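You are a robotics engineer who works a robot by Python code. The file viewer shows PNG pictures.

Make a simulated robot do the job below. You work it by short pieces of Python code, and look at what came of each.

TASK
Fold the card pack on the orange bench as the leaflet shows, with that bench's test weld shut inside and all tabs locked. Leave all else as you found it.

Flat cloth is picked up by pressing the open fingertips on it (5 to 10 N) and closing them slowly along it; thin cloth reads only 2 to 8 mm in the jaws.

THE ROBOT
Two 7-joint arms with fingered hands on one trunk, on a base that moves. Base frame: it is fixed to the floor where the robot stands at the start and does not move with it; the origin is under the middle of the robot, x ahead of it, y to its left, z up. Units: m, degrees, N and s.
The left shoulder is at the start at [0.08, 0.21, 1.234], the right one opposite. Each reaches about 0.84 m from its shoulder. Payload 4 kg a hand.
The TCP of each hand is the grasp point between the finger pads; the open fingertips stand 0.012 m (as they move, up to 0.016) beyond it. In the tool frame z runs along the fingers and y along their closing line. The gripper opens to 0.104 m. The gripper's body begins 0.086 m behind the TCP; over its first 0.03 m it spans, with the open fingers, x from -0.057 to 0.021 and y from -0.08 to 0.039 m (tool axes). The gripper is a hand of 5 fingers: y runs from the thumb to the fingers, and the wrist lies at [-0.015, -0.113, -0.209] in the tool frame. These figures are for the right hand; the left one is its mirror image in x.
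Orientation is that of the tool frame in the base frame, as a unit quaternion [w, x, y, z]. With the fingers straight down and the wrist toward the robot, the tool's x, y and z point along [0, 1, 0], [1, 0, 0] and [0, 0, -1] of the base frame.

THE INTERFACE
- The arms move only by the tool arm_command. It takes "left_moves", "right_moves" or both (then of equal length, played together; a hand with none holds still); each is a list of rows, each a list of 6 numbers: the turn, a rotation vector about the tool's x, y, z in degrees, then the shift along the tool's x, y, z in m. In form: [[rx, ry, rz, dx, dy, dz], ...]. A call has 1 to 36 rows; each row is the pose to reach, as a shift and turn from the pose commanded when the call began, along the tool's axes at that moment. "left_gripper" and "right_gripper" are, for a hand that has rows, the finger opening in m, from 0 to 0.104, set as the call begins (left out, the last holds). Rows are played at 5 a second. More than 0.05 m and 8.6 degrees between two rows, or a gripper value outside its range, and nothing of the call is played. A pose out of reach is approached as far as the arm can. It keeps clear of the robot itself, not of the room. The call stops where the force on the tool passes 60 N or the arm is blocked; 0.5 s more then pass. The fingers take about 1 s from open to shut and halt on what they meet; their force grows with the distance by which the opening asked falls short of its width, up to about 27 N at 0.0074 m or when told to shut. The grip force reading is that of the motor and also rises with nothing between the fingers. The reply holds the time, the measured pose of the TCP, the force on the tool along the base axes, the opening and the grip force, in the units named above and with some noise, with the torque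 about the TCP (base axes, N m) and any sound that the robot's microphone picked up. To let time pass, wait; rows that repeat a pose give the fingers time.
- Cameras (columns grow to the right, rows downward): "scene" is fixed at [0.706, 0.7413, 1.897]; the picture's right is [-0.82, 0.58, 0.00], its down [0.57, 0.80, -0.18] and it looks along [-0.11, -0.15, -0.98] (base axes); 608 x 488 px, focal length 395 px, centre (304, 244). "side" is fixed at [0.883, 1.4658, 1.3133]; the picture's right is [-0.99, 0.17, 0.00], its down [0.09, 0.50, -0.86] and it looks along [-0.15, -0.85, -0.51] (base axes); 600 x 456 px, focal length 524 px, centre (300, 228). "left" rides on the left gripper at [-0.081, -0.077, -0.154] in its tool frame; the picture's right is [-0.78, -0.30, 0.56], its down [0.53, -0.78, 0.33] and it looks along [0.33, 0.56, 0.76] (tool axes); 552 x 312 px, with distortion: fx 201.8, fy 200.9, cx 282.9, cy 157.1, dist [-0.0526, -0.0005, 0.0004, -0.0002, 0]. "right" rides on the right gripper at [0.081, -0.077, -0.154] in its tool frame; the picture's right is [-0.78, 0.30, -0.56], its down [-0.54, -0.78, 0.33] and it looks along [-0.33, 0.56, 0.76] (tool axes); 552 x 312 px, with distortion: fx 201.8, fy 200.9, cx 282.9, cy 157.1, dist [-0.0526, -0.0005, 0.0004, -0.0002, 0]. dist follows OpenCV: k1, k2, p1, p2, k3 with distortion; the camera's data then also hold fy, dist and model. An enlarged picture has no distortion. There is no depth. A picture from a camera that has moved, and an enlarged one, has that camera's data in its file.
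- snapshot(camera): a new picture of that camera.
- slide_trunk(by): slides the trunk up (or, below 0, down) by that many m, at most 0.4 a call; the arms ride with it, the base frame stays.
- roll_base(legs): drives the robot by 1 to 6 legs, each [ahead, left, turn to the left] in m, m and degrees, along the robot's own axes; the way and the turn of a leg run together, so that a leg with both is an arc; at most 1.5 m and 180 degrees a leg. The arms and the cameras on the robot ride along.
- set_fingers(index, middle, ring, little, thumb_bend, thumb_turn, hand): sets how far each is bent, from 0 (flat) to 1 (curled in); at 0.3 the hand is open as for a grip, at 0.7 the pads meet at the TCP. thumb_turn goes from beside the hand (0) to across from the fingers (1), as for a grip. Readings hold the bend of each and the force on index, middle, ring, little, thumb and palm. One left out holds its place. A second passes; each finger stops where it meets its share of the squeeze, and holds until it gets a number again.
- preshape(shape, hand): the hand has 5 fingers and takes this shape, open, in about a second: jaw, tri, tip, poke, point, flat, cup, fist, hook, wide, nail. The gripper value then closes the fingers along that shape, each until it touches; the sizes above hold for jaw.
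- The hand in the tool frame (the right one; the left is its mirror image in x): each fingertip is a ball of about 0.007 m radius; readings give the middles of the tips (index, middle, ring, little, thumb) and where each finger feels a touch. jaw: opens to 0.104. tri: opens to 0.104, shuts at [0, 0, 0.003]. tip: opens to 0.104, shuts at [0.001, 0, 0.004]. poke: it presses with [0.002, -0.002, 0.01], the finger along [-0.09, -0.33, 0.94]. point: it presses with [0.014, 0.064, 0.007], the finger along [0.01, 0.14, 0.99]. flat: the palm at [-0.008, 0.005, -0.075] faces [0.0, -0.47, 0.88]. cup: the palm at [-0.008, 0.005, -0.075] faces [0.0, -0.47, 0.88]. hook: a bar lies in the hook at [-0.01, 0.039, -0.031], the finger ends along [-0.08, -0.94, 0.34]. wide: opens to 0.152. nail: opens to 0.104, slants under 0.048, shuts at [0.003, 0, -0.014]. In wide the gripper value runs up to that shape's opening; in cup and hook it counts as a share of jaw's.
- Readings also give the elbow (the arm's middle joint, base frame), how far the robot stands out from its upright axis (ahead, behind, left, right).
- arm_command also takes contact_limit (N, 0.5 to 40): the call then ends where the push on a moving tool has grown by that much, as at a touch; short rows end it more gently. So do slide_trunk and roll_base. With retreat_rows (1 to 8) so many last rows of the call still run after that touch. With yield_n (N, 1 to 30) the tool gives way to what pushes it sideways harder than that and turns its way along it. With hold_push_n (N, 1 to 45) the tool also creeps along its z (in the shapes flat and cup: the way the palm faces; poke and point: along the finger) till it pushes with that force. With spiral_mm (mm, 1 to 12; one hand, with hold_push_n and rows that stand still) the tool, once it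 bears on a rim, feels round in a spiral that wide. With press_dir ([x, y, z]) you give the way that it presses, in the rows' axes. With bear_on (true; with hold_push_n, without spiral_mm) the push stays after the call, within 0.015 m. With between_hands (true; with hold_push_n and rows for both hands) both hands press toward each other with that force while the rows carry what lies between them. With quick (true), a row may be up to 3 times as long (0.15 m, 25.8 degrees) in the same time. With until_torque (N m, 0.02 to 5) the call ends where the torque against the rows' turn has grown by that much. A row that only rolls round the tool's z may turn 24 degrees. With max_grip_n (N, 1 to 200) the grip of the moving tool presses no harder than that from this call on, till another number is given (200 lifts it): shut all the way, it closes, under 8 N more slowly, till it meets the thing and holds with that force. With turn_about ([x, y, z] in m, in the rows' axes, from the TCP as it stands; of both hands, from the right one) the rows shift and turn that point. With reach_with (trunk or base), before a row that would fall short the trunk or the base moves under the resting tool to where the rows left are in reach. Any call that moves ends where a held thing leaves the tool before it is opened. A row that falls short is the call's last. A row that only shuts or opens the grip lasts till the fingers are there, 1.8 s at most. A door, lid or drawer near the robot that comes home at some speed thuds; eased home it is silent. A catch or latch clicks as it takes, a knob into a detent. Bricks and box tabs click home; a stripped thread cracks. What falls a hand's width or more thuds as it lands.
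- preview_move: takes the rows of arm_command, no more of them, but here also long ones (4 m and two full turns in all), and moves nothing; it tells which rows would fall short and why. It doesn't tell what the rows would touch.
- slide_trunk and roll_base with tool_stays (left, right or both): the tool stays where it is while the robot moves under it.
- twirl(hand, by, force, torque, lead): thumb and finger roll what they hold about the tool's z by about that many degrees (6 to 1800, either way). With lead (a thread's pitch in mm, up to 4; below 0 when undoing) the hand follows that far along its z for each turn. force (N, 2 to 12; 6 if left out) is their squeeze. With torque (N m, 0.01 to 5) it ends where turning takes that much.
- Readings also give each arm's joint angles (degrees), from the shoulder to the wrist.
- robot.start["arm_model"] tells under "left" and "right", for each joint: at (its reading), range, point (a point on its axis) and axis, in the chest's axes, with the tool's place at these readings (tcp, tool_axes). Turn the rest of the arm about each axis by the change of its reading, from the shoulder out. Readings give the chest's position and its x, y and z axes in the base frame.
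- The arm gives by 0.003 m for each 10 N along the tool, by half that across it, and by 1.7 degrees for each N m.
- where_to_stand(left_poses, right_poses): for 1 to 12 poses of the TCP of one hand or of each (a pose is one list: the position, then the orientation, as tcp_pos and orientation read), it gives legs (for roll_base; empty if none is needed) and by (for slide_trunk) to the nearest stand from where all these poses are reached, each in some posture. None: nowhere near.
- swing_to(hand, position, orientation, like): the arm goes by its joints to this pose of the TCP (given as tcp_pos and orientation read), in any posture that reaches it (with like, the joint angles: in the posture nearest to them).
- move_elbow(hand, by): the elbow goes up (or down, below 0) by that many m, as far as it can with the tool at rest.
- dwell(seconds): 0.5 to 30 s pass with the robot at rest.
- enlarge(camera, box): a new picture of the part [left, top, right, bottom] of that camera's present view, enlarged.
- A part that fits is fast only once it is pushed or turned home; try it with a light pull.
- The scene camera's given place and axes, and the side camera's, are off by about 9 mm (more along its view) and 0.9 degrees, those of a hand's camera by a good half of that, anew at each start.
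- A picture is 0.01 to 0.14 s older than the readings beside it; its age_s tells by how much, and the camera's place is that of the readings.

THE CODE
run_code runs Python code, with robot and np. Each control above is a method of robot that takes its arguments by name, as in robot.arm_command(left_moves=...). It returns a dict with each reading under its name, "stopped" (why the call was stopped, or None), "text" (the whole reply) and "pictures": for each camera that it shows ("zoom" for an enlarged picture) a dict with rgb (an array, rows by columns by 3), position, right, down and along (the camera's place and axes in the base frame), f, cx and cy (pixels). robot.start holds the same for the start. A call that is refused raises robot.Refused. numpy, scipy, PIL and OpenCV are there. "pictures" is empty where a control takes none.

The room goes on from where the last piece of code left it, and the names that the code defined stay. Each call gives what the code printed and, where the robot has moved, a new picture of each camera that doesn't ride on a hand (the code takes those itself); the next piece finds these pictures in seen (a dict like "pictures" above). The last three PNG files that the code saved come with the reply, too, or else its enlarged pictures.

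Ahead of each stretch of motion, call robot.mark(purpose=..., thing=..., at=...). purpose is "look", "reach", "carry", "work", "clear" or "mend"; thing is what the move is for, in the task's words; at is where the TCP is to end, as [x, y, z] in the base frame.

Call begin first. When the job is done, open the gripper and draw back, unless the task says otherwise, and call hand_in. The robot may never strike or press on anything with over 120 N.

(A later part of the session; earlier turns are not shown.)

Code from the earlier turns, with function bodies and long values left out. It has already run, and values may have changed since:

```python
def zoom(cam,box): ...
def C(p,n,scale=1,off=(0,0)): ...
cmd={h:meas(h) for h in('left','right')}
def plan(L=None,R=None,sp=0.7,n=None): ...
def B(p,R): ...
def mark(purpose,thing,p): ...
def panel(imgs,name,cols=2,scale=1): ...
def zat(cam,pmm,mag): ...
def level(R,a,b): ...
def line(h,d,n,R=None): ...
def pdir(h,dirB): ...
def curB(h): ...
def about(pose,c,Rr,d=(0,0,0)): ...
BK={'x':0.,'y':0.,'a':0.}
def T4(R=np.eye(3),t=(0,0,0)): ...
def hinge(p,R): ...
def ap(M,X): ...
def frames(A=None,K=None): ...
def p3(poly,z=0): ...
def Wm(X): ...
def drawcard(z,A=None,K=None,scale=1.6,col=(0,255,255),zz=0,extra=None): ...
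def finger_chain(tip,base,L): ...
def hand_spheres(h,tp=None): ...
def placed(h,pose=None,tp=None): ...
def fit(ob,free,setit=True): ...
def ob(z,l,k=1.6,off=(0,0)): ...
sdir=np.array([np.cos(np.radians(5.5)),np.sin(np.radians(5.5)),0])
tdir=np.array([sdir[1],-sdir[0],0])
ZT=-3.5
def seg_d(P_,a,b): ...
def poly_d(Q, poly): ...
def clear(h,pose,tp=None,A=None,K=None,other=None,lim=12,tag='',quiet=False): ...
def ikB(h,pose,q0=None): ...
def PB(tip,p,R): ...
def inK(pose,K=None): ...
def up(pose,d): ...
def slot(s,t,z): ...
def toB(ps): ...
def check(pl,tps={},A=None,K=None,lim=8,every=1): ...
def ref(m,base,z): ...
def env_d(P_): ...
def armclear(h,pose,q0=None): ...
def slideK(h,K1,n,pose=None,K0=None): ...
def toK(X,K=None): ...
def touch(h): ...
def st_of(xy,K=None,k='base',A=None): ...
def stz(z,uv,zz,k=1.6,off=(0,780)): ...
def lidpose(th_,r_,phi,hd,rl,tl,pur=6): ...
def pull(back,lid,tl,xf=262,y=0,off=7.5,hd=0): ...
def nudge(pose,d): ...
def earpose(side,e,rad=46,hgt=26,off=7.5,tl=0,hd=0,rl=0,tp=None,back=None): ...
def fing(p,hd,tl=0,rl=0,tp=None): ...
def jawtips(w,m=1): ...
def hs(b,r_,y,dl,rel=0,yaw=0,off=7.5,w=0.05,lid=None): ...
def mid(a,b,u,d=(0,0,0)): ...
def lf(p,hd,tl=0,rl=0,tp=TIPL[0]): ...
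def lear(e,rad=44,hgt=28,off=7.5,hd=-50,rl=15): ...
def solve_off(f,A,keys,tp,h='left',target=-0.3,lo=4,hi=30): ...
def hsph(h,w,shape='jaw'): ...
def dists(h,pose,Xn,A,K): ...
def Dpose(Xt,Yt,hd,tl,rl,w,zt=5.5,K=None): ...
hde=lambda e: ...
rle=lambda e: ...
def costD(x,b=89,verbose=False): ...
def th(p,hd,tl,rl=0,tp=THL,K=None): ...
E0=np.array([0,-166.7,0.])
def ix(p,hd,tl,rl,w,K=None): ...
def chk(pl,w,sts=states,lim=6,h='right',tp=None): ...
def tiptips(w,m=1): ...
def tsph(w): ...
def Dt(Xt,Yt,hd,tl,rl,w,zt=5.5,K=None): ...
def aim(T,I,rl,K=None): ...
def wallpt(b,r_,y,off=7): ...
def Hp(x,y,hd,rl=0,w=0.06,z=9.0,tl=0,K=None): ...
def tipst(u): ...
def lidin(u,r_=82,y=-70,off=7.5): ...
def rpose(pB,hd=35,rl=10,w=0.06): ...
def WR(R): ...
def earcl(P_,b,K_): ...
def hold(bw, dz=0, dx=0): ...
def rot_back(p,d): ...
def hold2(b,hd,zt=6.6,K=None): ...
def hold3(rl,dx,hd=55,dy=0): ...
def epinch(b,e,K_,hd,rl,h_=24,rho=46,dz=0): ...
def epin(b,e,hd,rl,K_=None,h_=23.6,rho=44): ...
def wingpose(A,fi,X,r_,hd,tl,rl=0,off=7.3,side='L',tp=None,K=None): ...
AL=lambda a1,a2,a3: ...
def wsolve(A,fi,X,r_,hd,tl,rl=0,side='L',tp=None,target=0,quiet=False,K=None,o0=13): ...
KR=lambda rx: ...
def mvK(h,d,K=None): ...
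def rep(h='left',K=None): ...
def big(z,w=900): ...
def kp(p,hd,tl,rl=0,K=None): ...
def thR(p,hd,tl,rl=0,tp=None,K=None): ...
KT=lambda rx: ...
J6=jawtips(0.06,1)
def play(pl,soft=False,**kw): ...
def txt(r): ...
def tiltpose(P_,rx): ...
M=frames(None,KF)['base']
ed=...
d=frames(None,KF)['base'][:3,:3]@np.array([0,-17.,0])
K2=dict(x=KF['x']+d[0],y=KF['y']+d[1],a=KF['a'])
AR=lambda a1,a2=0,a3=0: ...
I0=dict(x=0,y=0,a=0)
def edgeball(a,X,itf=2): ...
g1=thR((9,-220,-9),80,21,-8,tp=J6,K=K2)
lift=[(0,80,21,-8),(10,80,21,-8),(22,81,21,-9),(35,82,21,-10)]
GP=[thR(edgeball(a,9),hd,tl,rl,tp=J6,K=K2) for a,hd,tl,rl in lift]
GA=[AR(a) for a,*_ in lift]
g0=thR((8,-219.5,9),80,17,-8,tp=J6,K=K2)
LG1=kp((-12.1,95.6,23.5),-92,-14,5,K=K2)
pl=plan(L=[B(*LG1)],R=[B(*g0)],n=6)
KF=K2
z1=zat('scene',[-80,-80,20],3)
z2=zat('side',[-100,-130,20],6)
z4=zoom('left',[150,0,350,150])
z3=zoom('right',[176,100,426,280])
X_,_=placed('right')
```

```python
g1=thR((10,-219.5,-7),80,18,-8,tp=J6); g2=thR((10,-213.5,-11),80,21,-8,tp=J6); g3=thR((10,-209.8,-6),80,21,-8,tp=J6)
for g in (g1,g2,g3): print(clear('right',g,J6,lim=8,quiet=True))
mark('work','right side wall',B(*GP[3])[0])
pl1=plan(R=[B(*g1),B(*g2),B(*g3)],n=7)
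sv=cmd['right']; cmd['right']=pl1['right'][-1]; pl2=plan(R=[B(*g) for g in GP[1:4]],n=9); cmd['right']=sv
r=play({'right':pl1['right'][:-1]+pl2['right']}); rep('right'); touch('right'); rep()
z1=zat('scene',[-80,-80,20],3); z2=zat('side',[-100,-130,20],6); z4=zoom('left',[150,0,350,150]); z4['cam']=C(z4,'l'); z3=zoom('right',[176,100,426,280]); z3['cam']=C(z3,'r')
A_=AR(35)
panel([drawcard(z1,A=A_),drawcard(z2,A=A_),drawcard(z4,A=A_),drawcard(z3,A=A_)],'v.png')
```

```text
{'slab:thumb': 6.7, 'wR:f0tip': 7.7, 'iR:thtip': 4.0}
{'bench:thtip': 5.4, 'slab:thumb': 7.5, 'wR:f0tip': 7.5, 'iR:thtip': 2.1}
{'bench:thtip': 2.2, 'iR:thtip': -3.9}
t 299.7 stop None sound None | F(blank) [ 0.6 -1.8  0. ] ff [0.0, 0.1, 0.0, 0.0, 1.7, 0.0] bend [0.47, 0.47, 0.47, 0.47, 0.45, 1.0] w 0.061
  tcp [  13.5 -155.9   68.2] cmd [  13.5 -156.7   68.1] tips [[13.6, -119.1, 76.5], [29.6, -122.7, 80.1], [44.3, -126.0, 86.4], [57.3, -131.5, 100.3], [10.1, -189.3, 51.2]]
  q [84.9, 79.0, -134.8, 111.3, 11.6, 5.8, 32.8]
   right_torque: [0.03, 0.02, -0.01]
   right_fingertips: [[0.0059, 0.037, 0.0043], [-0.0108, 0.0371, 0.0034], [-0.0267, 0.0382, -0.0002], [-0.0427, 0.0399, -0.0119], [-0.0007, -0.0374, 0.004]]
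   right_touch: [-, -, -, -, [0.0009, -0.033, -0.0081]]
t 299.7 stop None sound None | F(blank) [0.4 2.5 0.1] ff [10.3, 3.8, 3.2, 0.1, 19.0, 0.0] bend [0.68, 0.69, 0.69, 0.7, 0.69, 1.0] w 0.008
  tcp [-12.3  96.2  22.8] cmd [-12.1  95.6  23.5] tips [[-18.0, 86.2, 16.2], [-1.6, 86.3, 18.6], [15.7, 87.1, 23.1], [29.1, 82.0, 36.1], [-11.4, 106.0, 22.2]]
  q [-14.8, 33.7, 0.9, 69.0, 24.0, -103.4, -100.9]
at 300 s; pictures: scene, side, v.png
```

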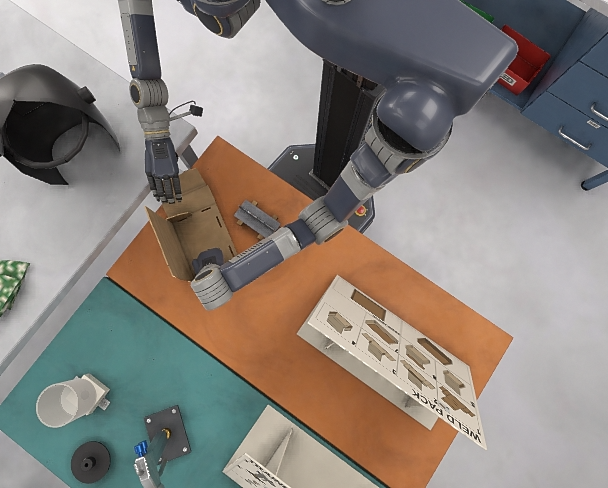

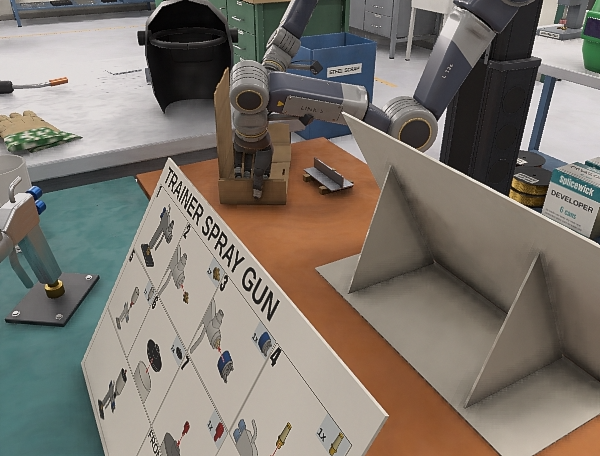

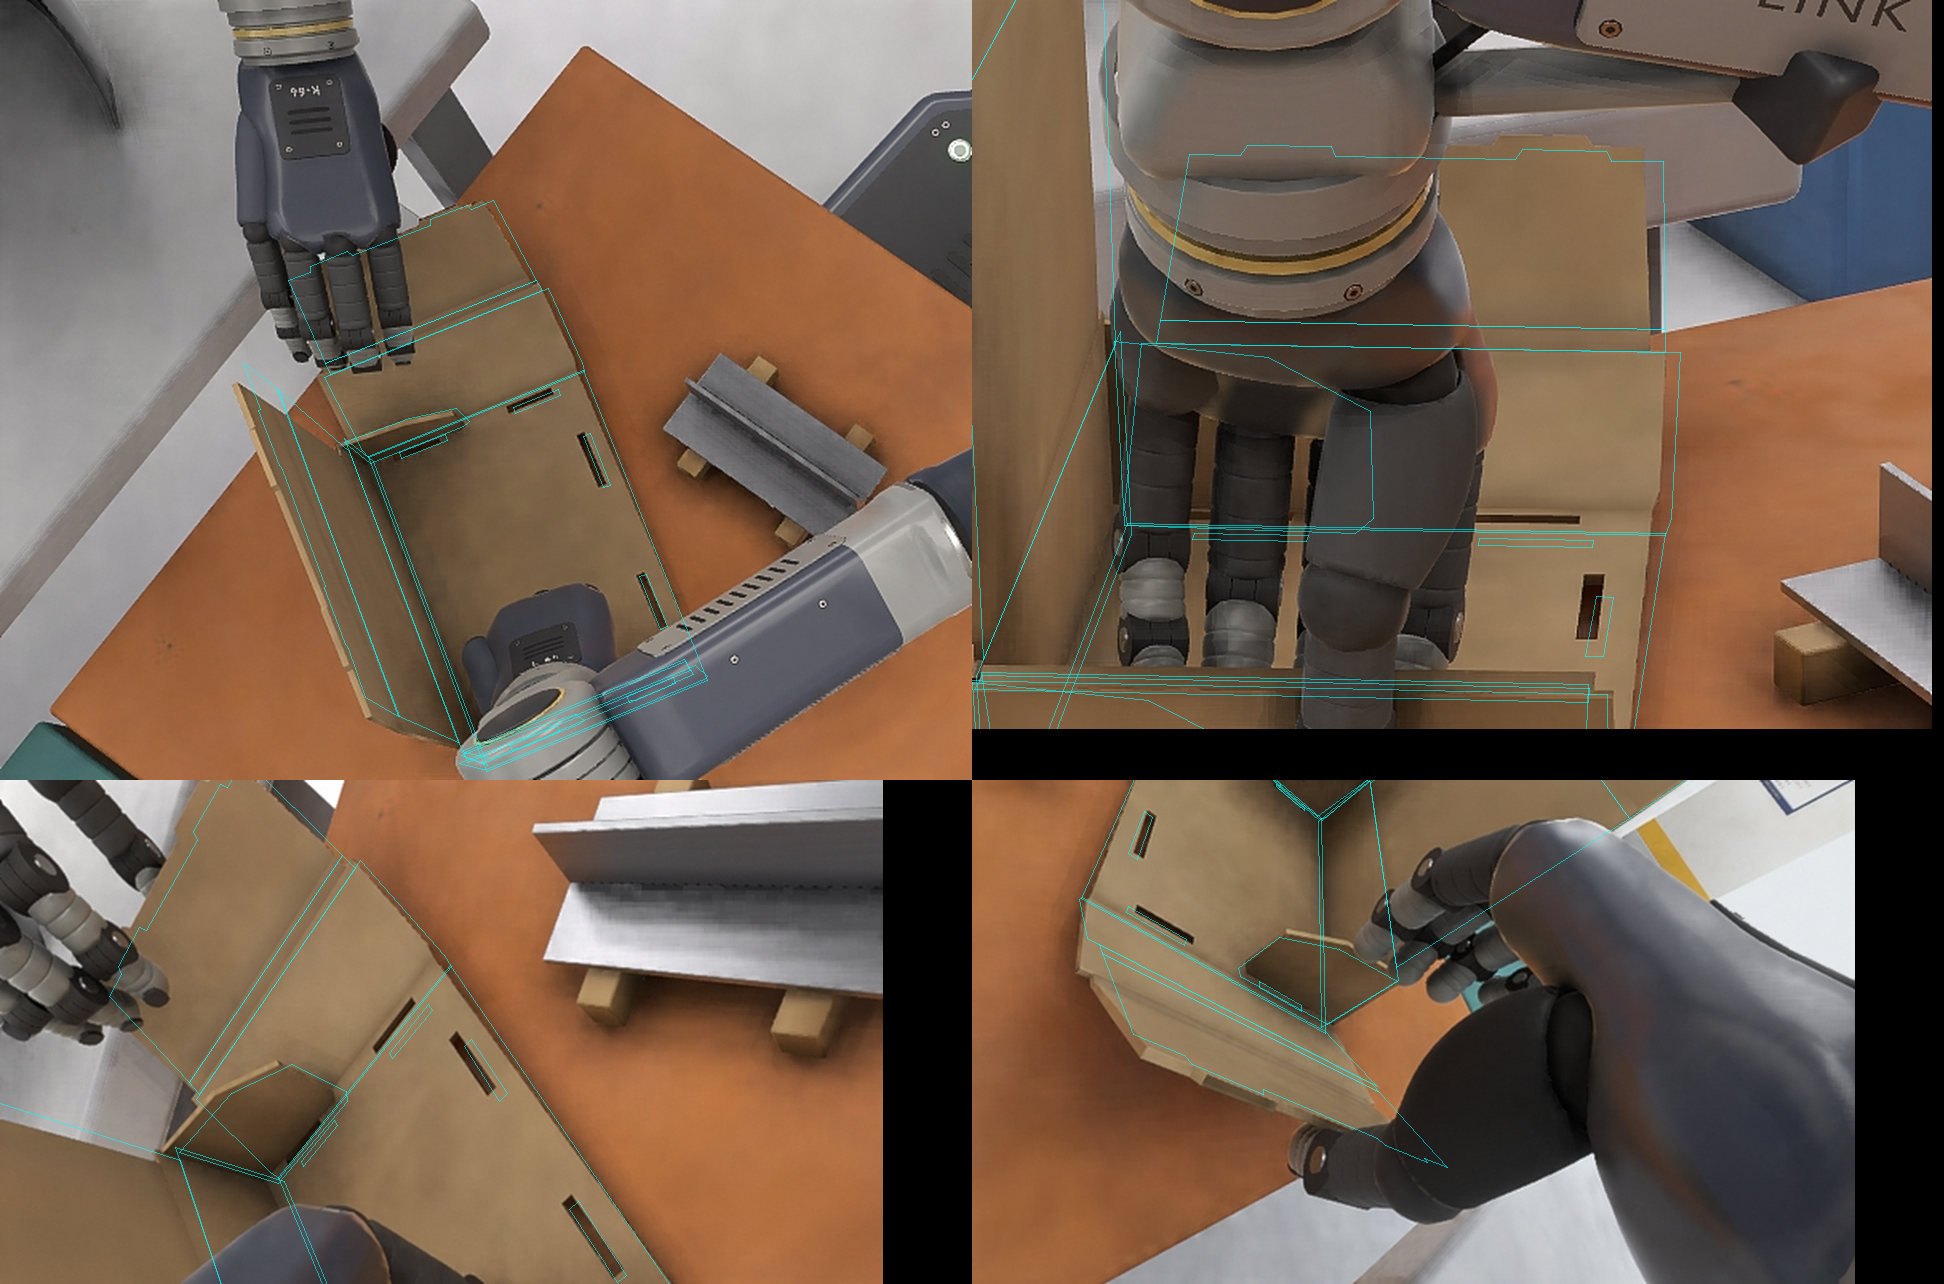

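```python
GP=[];GA=[]
for a,r_,hd,tl,rl in (((42,10,6),40,85,20,-12),((56,12,7),39,88,19,-14),((70,14,8),38,91,17,-16),((82,18,10),37,93,15,-17),((88,30,14),36,95,13,-18)):
    P_=wsolve(AR(*a),4,10,r_,hd,tl,rl,side='R',tp=J6,K=KF,o0=18); GP.append(P_); GA.append(AR(*a)); q=armclear('right',P_); print('    ',q[0],q[2],q[3],q[4],clear('right',P_,J6,A=AR(*a),other=placed('left')[0],lim=20,quiet=True))
```

```text
[42, 10, 6] off 7.25 touch thtip X 10 r 40 {} [10.0, -171.0, 69.0]
     [  80.   81. -132.  113.   13.    2.   34.] [-355. -455.  397.] [-189. -259.  241.] {} {'lid:f3tip': 17.1, 'lid:f2': 19.8, 'iR:thtip': -0.1, 'iR:thumb': 7.1}
[56, 12, 7] off 7.25 touch thtip X 10 r 39 {'lid:f3tip': 4.6} [10.0, -150.0, 84.0]
     [  75.   83. -130.  116.   14.   -2.   35.] [-331. -452.  405.] [-179. -238.  258.] {} {'lid:f3tip': 4.6, 'lid:f2': 18.9, 'lid:f3': 8.9, 'lid:f2tip': 16.8, 'flap:f3': 19.5, 'iR:thtip': -0.0, 'iR:thumb': 10.3}
[70, 14, 8] off 7.25 touch thtip X 10 r 38 {} [10.0, -125.0, 93.0]
     [  68.   84. -127.  116.   15.   -7.   35.] [-299. -443.  411.] [-166. -212.  271.] {} {'lid:f3tip': 8.7, 'lid:f3': 10.9, 'flap:f3': 14.0, 'iR:thtip': -0.1, 'iR:thumb': 13.7}
[82, 18, 10] off 7.25 touch thtip X 10 r 37 {} [10.0, -101.0, 96.0]
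     [  61.   84. -125.  115.   17.  -12.   36.] [-265. -430.  413.] [-152. -186.  277.] {} {'lid:f3tip': 11.6, 'lid:f3': 13.7, 'flap:f3': 16.7, 'iR:thtip': -0.1, 'iR:thumb': 17.3}
[88, 30, 14] off 7.25 touch thtip X 10 r 36 {} [10.0, -80.0, 90.0]
     [  55.   84. -124.  113.   19.  -15.   36.] [-236. -414.  411.] [-141. -164.  275.] {'helmet': 37} {'lid:f3tip': 14.9, 'lid:f3': 17.0, 'iR:thtip': -0.0, 'iR:thumb': 19.7}
at 300 s; pictures: none, as the robot has not moved
```

```python
GP=[];GA=[]
for a,r_,hd,tl,rl in (((42,10,6),40,88,20,-14),((56,12,7),39,93,19,-17),((70,14,8),38,95,17,-18),((82,18,10),37,96,15,-18),((88,30,14),36,96,12,-19),((90,46,18),34,96,8,-19),((91,62,22),33,96,4,-19)):
    P_=wsolve(AR(*a),4,10,r_,hd,tl,rl,side='R',tp=J6,K=KF,o0=18,quiet=True); GP.append(P_); GA.append(AR(*a)); q=armclear('right',P_); print(a,toK(P_[0]+P_[1]@J6[4]*1000,KF).round(),q[0],q[2],q[4],clear('right',P_,J6,A=AR(*a),other=placed('left')[0],lim=20,quiet=True))
```

```text
(42, 10, 6) [  10. -171.   69.] [  80.   81. -133.  113.   11.    3.   33.] [-355. -455.  398.] {} {'lid:f3tip': 17.2, 'iR:thtip': -0.1, 'iR:thumb': 7.3}
(56, 12, 7) [  10. -150.   84.] [  75.   83. -130.  115.   11.    1.   33.] [-331. -452.  408.] {} {'lid:f3tip': 11.6, 'lid:f3': 14.5, 'iR:thtip': -0.0, 'iR:thumb': 10.7}
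(70, 14, 8) [  10. -125.   93.] [  68.   85. -128.  116.   14.   -5.   34.] [-297. -443.  415.] {} {'lid:f3tip': 14.3, 'lid:f3': 16.4, 'flap:f3': 19.2, 'iR:thtip': -0.1, 'iR:thumb': 14.1}
(82, 18, 10) [  10. -101.   96.] [  61.   86. -126.  115.   16.   -9.   35.] [-262. -429.  419.] {} {'lid:f3tip': 15.7, 'lid:f3': 17.6, 'iR:thtip': -0.1, 'iR:thumb': 17.6}
(88, 30, 14) [ 10. -80.  90.] [  54.   85. -125.  114.   18.  -16.   35.] [-232. -412.  413.] {'helmet': 36} {'lid:f3tip': 16.8, 'lid:f3': 19.0, 'iR:thtip': -0.0, 'iR:thumb': 19.7}
(90, 46, 18) [ 10. -67.  79.] [  48.   85. -125.  111.   22.  -20.   36.] [-203. -391.  416.] {'helmet': 27} {'lid:f3tip': 17.6, 'lid:f3': 19.9, 'iR:thtip': -0.0, 'iR:thumb': 19.5, 'other:f2': 18.0, 'other:f1': 18.0}
(91, 62, 22) [ 10. -60.  66.] [  42.   85. -125.  108.   25.  -24.   36.] [-180. -371.  418.] {'helmet': 24} {'lid:f3tip': 18.5, 'iR:thtip': -0.0, 'iR:thumb': 17.3, 'other:f3tip': 16.5, 'other:f2': 7.3, 'other:f1': 6.2, 'other:f1tip': 18.3, 'other:f0tip': 19.3, 'other:f2tip': 14.7, 'other:f0': 16.1}
at 300 s; pictures: none, as the robot has not moved
```

```python
A_=AR(90,55,20); Pe=wsolve(A_,4,10,33,96,7,-19,side='R',tp=J6,K=KF,o0=18,quiet=True); print(clear('right',Pe,J6,A=A_,other=placed('left')[0],lim=20,quiet=True),armclear('right',Pe))
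mark('work','right side wall',B(*Pe)[0])
pl=plan(R=[B(*g) for g in GP[:6]+[Pe]],n=18)
r=play(pl); rep('right'); touch('right'); rep()
z1=zat('scene',[-80,-80,20],3); z2=zat('side',[-80,-100,50],6); z4=zoom('left',[150,0,350,150]); z4['cam']=C(z4,'l'); z3=zoom('right',[176,100,426,280]); z3['cam']=C(z3,'r')
panel([drawcard(z1,A=A_),drawcard(z2,A=A_),drawcard(z4,A=A_),drawcard(z3,A=A_)],'v.png')
```

```text
{'lid:f3tip': 18.0, 'iR:thtip': -0.0, 'iR:thumb': 18.4, 'other:f2': 12.8, 'other:f1': 13.9, 'other:f2tip': 16.7} (array([  46.,   84., -125.,  110.,   22.,  -22.,   36.]), np.float64(0.0), array([-196., -385.,  412.]), array([-128., -131.,  268.]), {'helmet': 24})
t 303.7 stop None sound None | F(blank) [ 0.3 -1.8  2.1] ff [0.0, 0.1, 0.1, 0.0, 3.1, 0.0] bend [0.47, 0.47, 0.47, 0.47, 0.47, 1.0] w 0.0589
  tcp [  4.7 -26.6  82. ] cmd [  5.3 -26.9  80.2] tips [[-3.3, 10.2, 80.3], [12.1, 11.2, 86.6], [25.9, 12.7, 95.4], [37.0, 13.7, 111.8], [9.7, -63.2, 74.8]]
  q [45.1, 85.6, -125.8, 110.9, 18.5, -22.3, 40.3]
   right_torque: [-0.07, 0.01, 0.01]
   right_fingertips: [[0.0059, 0.037, 0.0043], [-0.0108, 0.0371, 0.0034], [-0.0267, 0.0382, -0.0002], [-0.0427, 0.0399, -0.0119], [-0.0001, -0.0375, 0.003]]
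   right_touch: [-, -, -, -, [0.0028, -0.0407, 0.0121]]
t 303.7 stop None sound None | F(blank) [-0.1  3.1  0.3] ff [10.3, 2.9, 1.8, 0.1, 18.0, 0.0] bend [0.67, 0.69, 0.7, 0.7, 0.68, 1.0] w 0.0072
  tcp [-13.4  97.4  23.4] cmd [-12.1  95.6  23.5] tips [[-18.9, 88.1, 16.7], [-2.7, 87.6, 19.1], [12.5, 87.7, 23.1], [28.1, 83.3, 36.6], [-12.5, 107.2, 22.8]]
  q [-14.8, 33.6, 0.9, 69.0, 23.8, -103.2, -100.9]
at 304 s; pictures: scene, side, v.png
```

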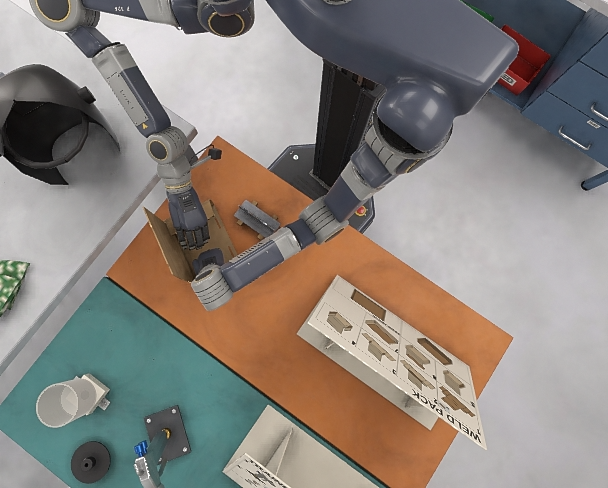

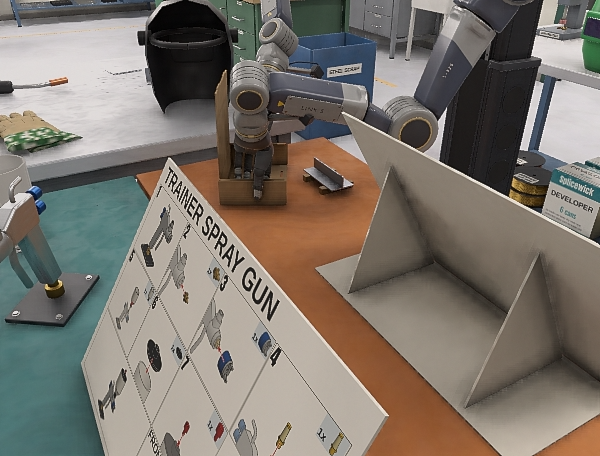

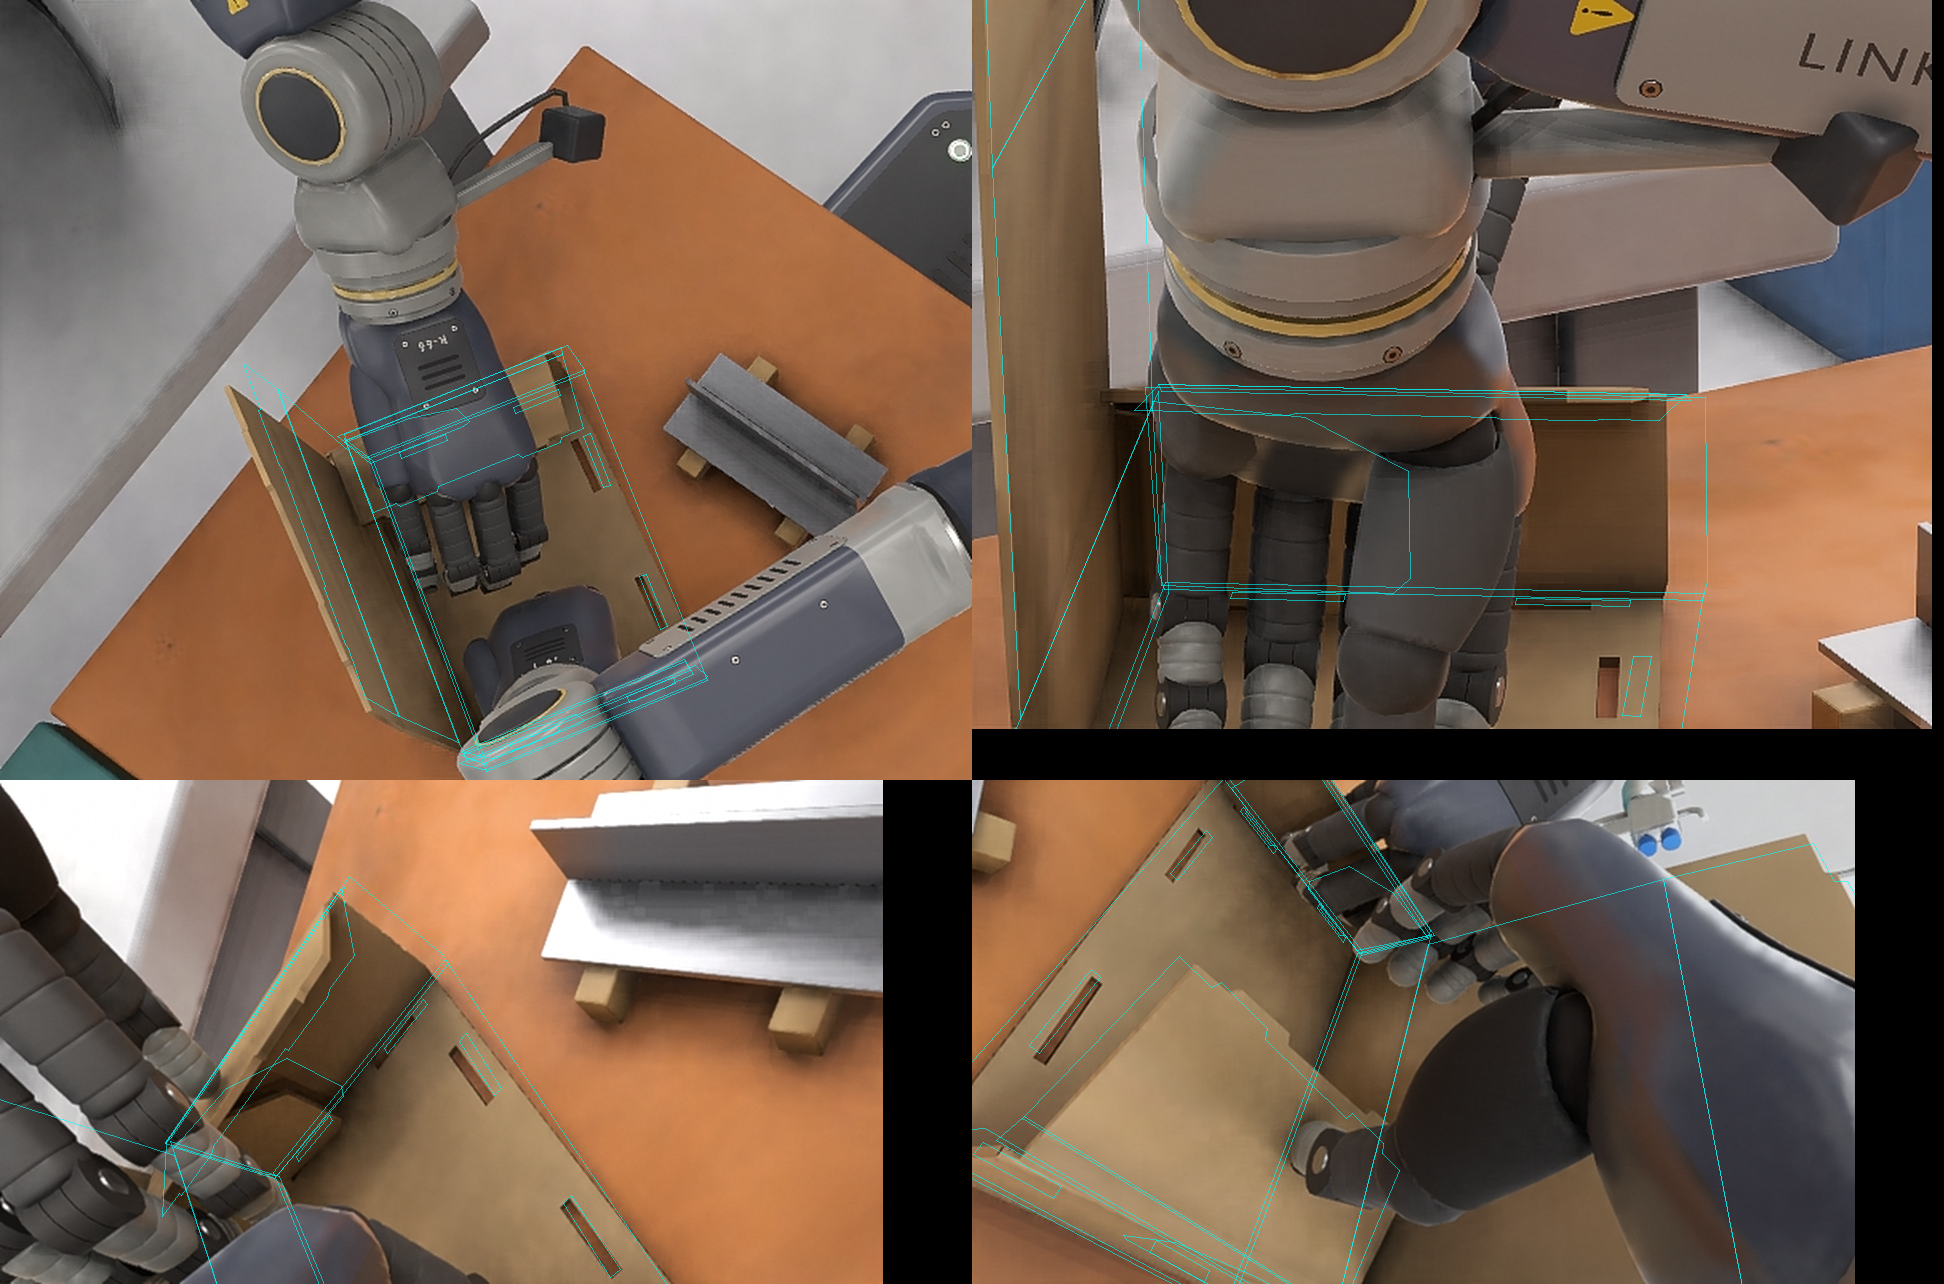

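```python
fit(ob(z1,[((593,466),'base',(-54.4,-45)),((226,386),'flap',(291,-84.2,-2.7))])+ob(z2,[((1608,686),'base',(-54.4,-45)),((1663,600),'base',(-66.5,-99))],off=(972,0))+ob(z4,[((472,1075),'base',(-54.4,-45)),((595,1239),'base',(-54.4,45)),((395,1043),'base',(-35,-92))],off=(0,780)),['x','y','a','back'])
KF=dict(x=BK['x'],y=BK['y'],a=BK['a']); rep(); rep('right')
LG2=kp((-11,96,23),-93,2,5)
oth=placed('left',LG2)[0]
TP=[]
for a,r_,hd,tl,rl in (((91,68,24),32,94,5,-19),((91,78,31),31,94,2,-19),((91,86,38),31,94,-1,-19)):
    P_=wsolve(AR(*a),4,2,r_,hd,tl,rl,side='R',tp=J6,K=KF,o0=18,quiet=True); TP.append(P_); q=armclear('right',P_); print(a,toK(P_[0]+P_[1]@J6[4]*1000,KF).round(),q[0],q[2],q[4],clear('right',P_,J6,A=AR(*a),other=oth,lim=20,quiet=True))
print(armclear('left',LG2))
```

```text
{'x': np.float64(-18.4), 'y': np.float64(8.9), 'a': np.float64(-22.7), 'back': np.float64(91.0)} res [-2.9  0.6  0.8  1.8  2.4  1.3  1.6 -3.8 -0.3  1.5 -2.1  0.1 -0.   2. ]
t 303.7 stop None sound None | F(blank) [0.1 3.1 0.3] ff [10.3, 2.9, 1.8, 0.1, 18.0, 0.0] bend [0.67, 0.69, 0.7, 0.7, 0.68, 1.0] w 0.0072
  tcp [-10.7  93.6  23.4] cmd [-9.6 91.7 23.5] tips [[-16.8, 84.6, 16.7], [-0.7, 83.1, 19.1], [14.4, 82.3, 23.1], [29.8, 76.9, 36.6], [-9.3, 103.3, 22.8]]
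  q [-14.8, 33.6, 0.9, 69.0, 23.8, -103.2, -100.9]
t 303.7 stop None sound None | F(blank) [ 0.2 -1.8  2.1] ff [0.0, 0.1, 0.1, 0.0, 3.1, 0.0] bend [0.47, 0.47, 0.47, 0.47, 0.47, 1.0] w 0.0589
  tcp [ -0.2 -31.3  82. ] cmd [  0.3 -31.7  80.2] tips [[-6.0, 5.9, 80.3], [9.4, 6.0, 86.6], [23.2, 6.6, 95.4], [34.4, 6.9, 111.8], [2.5, -68.1, 74.8]]
  q [45.1, 85.6, -125.8, 110.9, 18.5, -22.3, 40.3]
(91, 68, 24) [  2. -59.  61.] [  41.   86. -127.  107.   21.  -21.   40.] [-176. -366.  420.] {'helmet': 24} {'iR:thtip': -0.0, 'iR:thumb': 15.5}
(91, 78, 31) [  2. -59.  50.] [  37.   86. -128.  106.   23.  -23.   40.] [-163. -352.  423.] {'helmet': 27} {'sR:thtip': 19.4, 'sR:thumb': 16.7, 'iR:thtip': -0.0, 'iR:thumb': 11.8}
(91, 86, 38) [  2. -61.  41.] [  34.   87. -130.  104.   25.  -24.   39.] [-153. -339.  426.] {'helmet': 33} {'wR:thumb': 17.9, 'sR:thtip': 17.3, 'sR:thumb': 12.2, 'iR:thtip': -0.0, 'iR:thumb': 8.0, 'other:f1': 17.8}
(array([ -11.,   36.,    8.,   61.,   35., -105., -106.]), np.float64(0.0), array([-237.,  230.,  175.]), array([ 58., 212., 229.]), {})
at 304 s; pictures: none, as the robot has not moved
```

```python
d=frames(None,KF)['base'][:3,:3]@np.array([0,-2.,0]); KF=dict(x=KF['x']+d[0],y=KF['y']+d[1],a=KF['a']); BK.update(KF)
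TP=[(P_[0]+d,P_[1]) for P_ in TP]
pL,RL=curB('left'); LG2=(pL+frames(None,KF)['base'][:3,:3]@[0,1.5,0],kp((0,0,0),-95,1,5)[1])
pl=plan(L=[B(*LG2)],R=[B(*g) for g in TP],n=8)
check(pl,{'right':J6},A=AR(91,86,38),lim=0.1)
mark('work','right inner wall',B(*TP[-1])[0])
r=play(pl); rep('right'); touch('right'); rep()
z1=zat('scene',[-80,-80,20],3); z2=zat('side',[-80,-100,50],6); z4=zoom('left',[150,0,350,150]); z4['cam']=C(z4,'l'); z3=zoom('right',[176,100,426,280]); z3['cam']=C(z3,'r')
A_=AR(91,86,38)
panel([drawcard(z1,A=A_),drawcard(z2,A=A_),drawcard(z4,A=A_),drawcard(z3,A=A_)],'v.png')
```

```text
rows 8 [('l wL:thtip', (-4.2, 0)), ('l iL:f0tip', (-0.9, 0)), ('l iL:f2tip', (-0.5, 7)), ('l iL:f1tip', (-0.2, 7)), ('r iR:thtip', (-0.1, 7))]
t 305.8 stop None sound None | F(blank) [-0.6  1.1  4.7] ff [0.1, 0.0, 0.0, 0.0, 3.8, 0.0] bend [0.47, 0.47, 0.47, 0.47, 0.47, 1.0] w 0.0594
  tcp [ -2.3 -22.4  45.5] cmd [ -1.4 -23.3  43.8] tips [[-9.1, 14.0, 38.5], [6.3, 15.4, 44.9], [19.9, 17.7, 53.6], [30.9, 20.6, 69.9], [1.9, -59.6, 43.2]]
  q [34.0, 86.9, -129.7, 105.1, 24.8, -25.6, 39.4]
   right_torque: [-0.12, 0.04, -0.02]
   right_fingertips: [[0.0059, 0.037, 0.0043], [-0.0108, 0.0371, 0.0034], [-0.0267, 0.0382, -0.0002], [-0.0427, 0.0399, -0.0119], [-0.0004, -0.0373, 0.0035]]
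   right_touch: [-, -, -, -, [0.004, -0.0413, 0.0121]]
t 305.8 stop None sound None | F(blank) [ 0.7 -0.9 -0.7] ff [10.6, 3.5, 4.1, 0.5, 17.4, 0.0] bend [0.66, 0.67, 0.68, 0.7, 0.69, 1.0] w 0.0064
  tcp [-10.4  95.4  23.7] cmd [-9.6 95.2 23.5] tips [[-18.8, 83.8, 18.9], [-0.1, 83.2, 20.9], [15.5, 82.7, 25.0], [31.0, 83.4, 39.5], [-10.0, 102.9, 21.8]]
  q [-10.9, 36.0, 6.6, 61.0, 34.3, -105.6, -107.1]
at 306 s; pictures: scene, side, v.png
```

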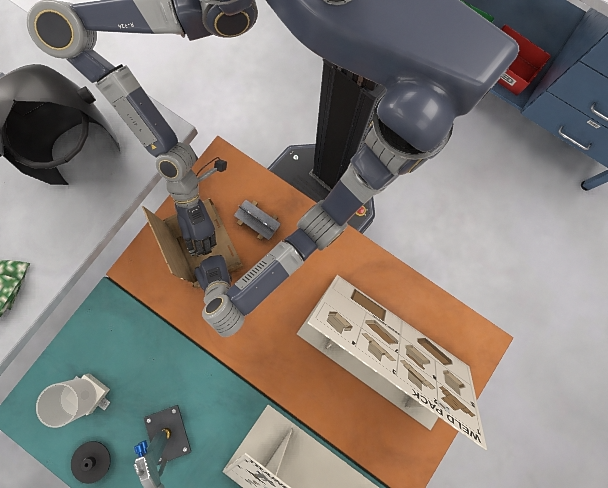

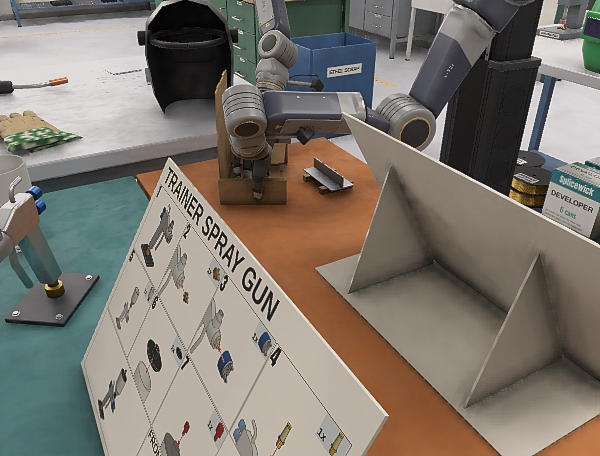

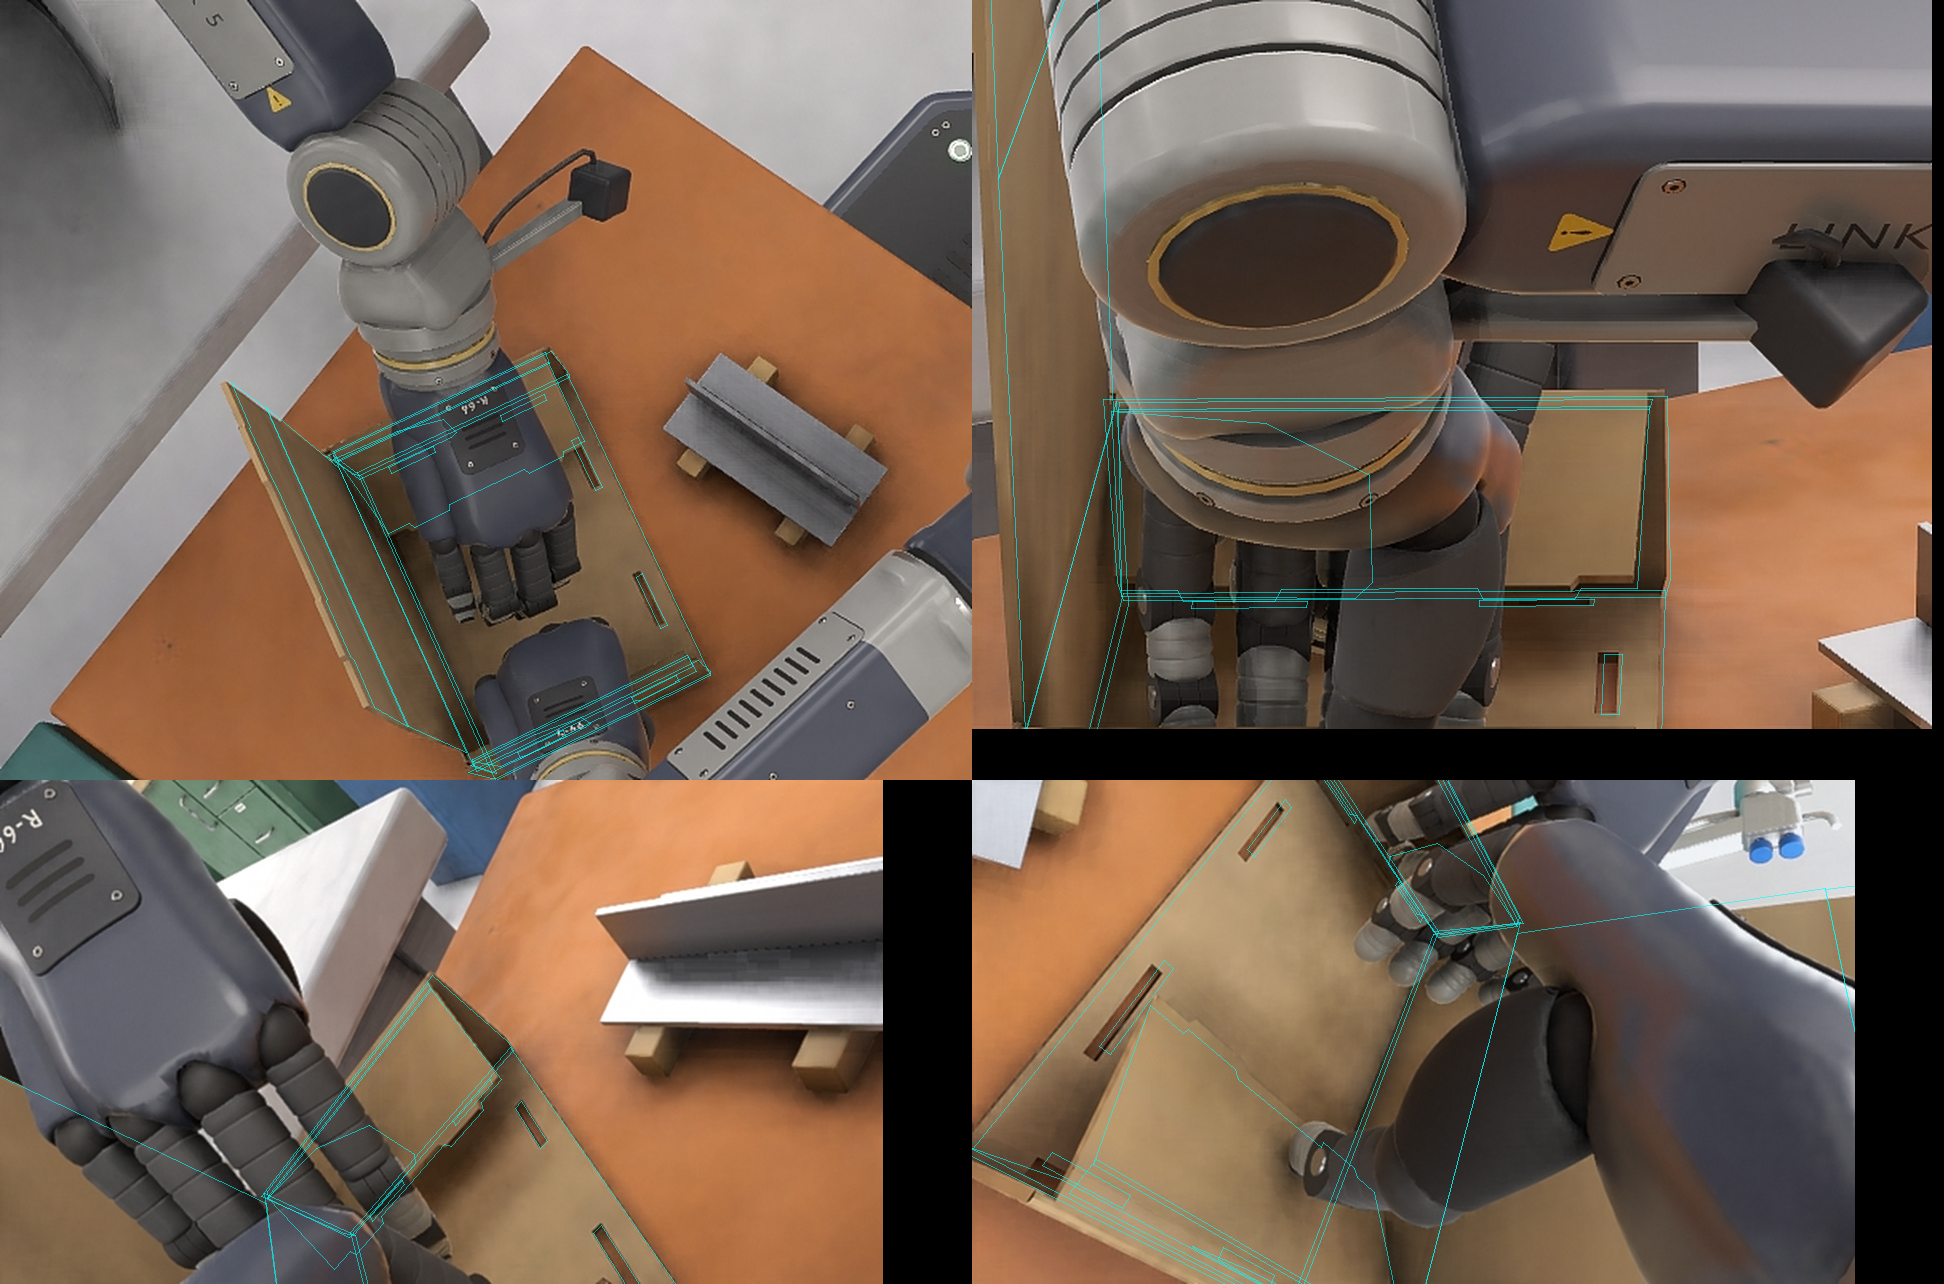

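```python
RP=[thR((2,-63,66),94,2,-19,tp=J6),thR((0,-80,92),93,3,-17,tp=J6),thR((-4,-115,108),91,2,-14,tp=J6),thR((-9,-160,108),89,0,-12,tp=J6),thR((-12,-190,104),88,0,-10,tp=J6)]
for P_ in RP:
    q=armclear('right',P_); print(toK(P_[0]+P_[1]@J6[0]*1000,KF).round(),q[0],q[2],q[3],q[4],clear('right',P_,J6,A=AR(55,60,10),other=placed('left')[0],lim=20,quiet=True))
J48=jawtips(0.048,1)
for p_,rl in (((-13,-92,50),-8),((-13,-92,50),-14),((-13,-95,20),-8),((-13,-95,20),-14),((-13,-82,35),-12)):
    P_=kp(p_,88,0,rl); q=armclear('right',P_); print(p_,rl,q[0],q[2],q[3],q[4])
```

```text
[-8. 11. 66.] [  38.   89. -128.  108.   25.  -22.   40.] [-167. -356.  440.] [-120. -113.  269.] {'helmet': 38} {'iR:thumb': 13.5}
[-9. -6. 94.] [  42.   96. -128.  112.   29.  -18.   41.] [-181. -367.  474.] [-124. -132.  295.] {} {'iR:thtip': 9.0, 'iR:thumb': 12.8}
[-10. -40. 109.] [  45.  104. -130.  116.   33.  -13.   42.] [-202. -374.  515.] [-132. -161.  315.] {} {'iR:thtip': 16.8}
[-13. -85. 106.] [  51.  108. -134.  118.   32.   -8.   43.] [-227. -384.  538.] [-147. -194.  319.] {} {'iR:f1tip': 16.7, 'iR:f0tip': 14.0}
[ -15. -115.  102.] [  55.  110. -137.  119.   30.   -3.   44.] [-246. -393.  547.] [-155. -223.  316.] {} {'iR:f1tip': 15.6, 'iR:f0tip': 13.3, 'iR:f2tip': 19.9}
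(-13, -92, 50) -8 [  44.   95. -136.  109.   31.  -11.   42.] [-190. -376.  469.] [-127. -170.  259.] {'helmet': 34}
(-13, -92, 50) -14 [  49.   89. -133.  112.   23.  -21.   40.] [-206. -393.  438.] [-147. -161.  257.] {'helmet': 32}
(-13, -95, 20) -8 [  46.   88. -138.  105.   28.  -12.   41.] [-193. -382.  435.] [-128. -173.  229.] {'helmet': 18}
(-13, -95, 20) -14 [  50.   83. -135.  108.   19.  -20.   39.] [-212. -396.  406.] [-148. -163.  227.] {'helmet': 27}
(-13, -82, 35) -12 [  46.   87. -134.  109.   25.  -19.   40.] [-195. -384.  429.] [-137. -154.  243.] {'helmet': 24}
at 306 s; pictures: none, as the robot has not moved
```

```python
RP[3]=thR((-9,-160,108),89,0,-13,tp=J6); RP[4]=thR((-11,-188,105),88,0,-13,tp=J6)
mark('reach','right inner wall',B(*RP[-1])[0])
pl=plan(R=[B(*g) for g in RP],n=12)
r=play(pl); rep('right'); rep()
z1=zat('scene',[-80,-80,20],3); z2=zat('side',[-80,-100,50],6); z4=zoom('left',[150,0,350,150]); z4['cam']=C(z4,'l'); z3=zoom('right',[176,100,426,280]); z3['cam']=C(z3,'r')
A_=AR(55,60,10)
panel([drawcard(z1,A=A_),drawcard(z2,A=A_),drawcard(z4,A=A_),drawcard(z3,A=A_)],'v.png')
```

```text
t 309.6 stop None sound None | F(blank) [-0.8 -0.2 -0.4] ff [0.0, 0.0, 0.0, 0.1, 0.0, 0.0] bend [0.47, 0.47, 0.47, 0.47, 0.48, 0.99] w 0.0595
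  tcp [  -9.9 -150.2  107.6] cmd [ -10.1 -150.2  108.3] tips [[-13.5, -113.1, 101.9], [2.6, -113.5, 106.6], [17.2, -112.8, 113.8], [30.2, -111.5, 128.8], [-9.9, -187.6, 103.8]]
  q [76.7, 79.3, -113.7, 121.2, 67.0, -37.0, -20.0]
t 309.6 stop None sound None | F(blank) [-0.2 -0.  -0.6] ff [10.8, 4.1, 1.9, 0.1, 17.0, 0.0] bend [0.66, 0.67, 0.7, 0.71, 0.69, 1.0] w 0.0069
  tcp [-10.7  95.7  23.7] cmd [-9.6 95.2 23.5] tips [[-15.7, 83.0, 19.5], [-1.6, 83.5, 20.5], [16.1, 84.5, 25.9], [29.8, 85.2, 39.6], [-10.3, 103.1, 21.8]]
  q [-10.9, 36.0, 6.7, 61.3, 34.3, -105.7, -106.6]
at 310 s; pictures: scene, side, v.png
```

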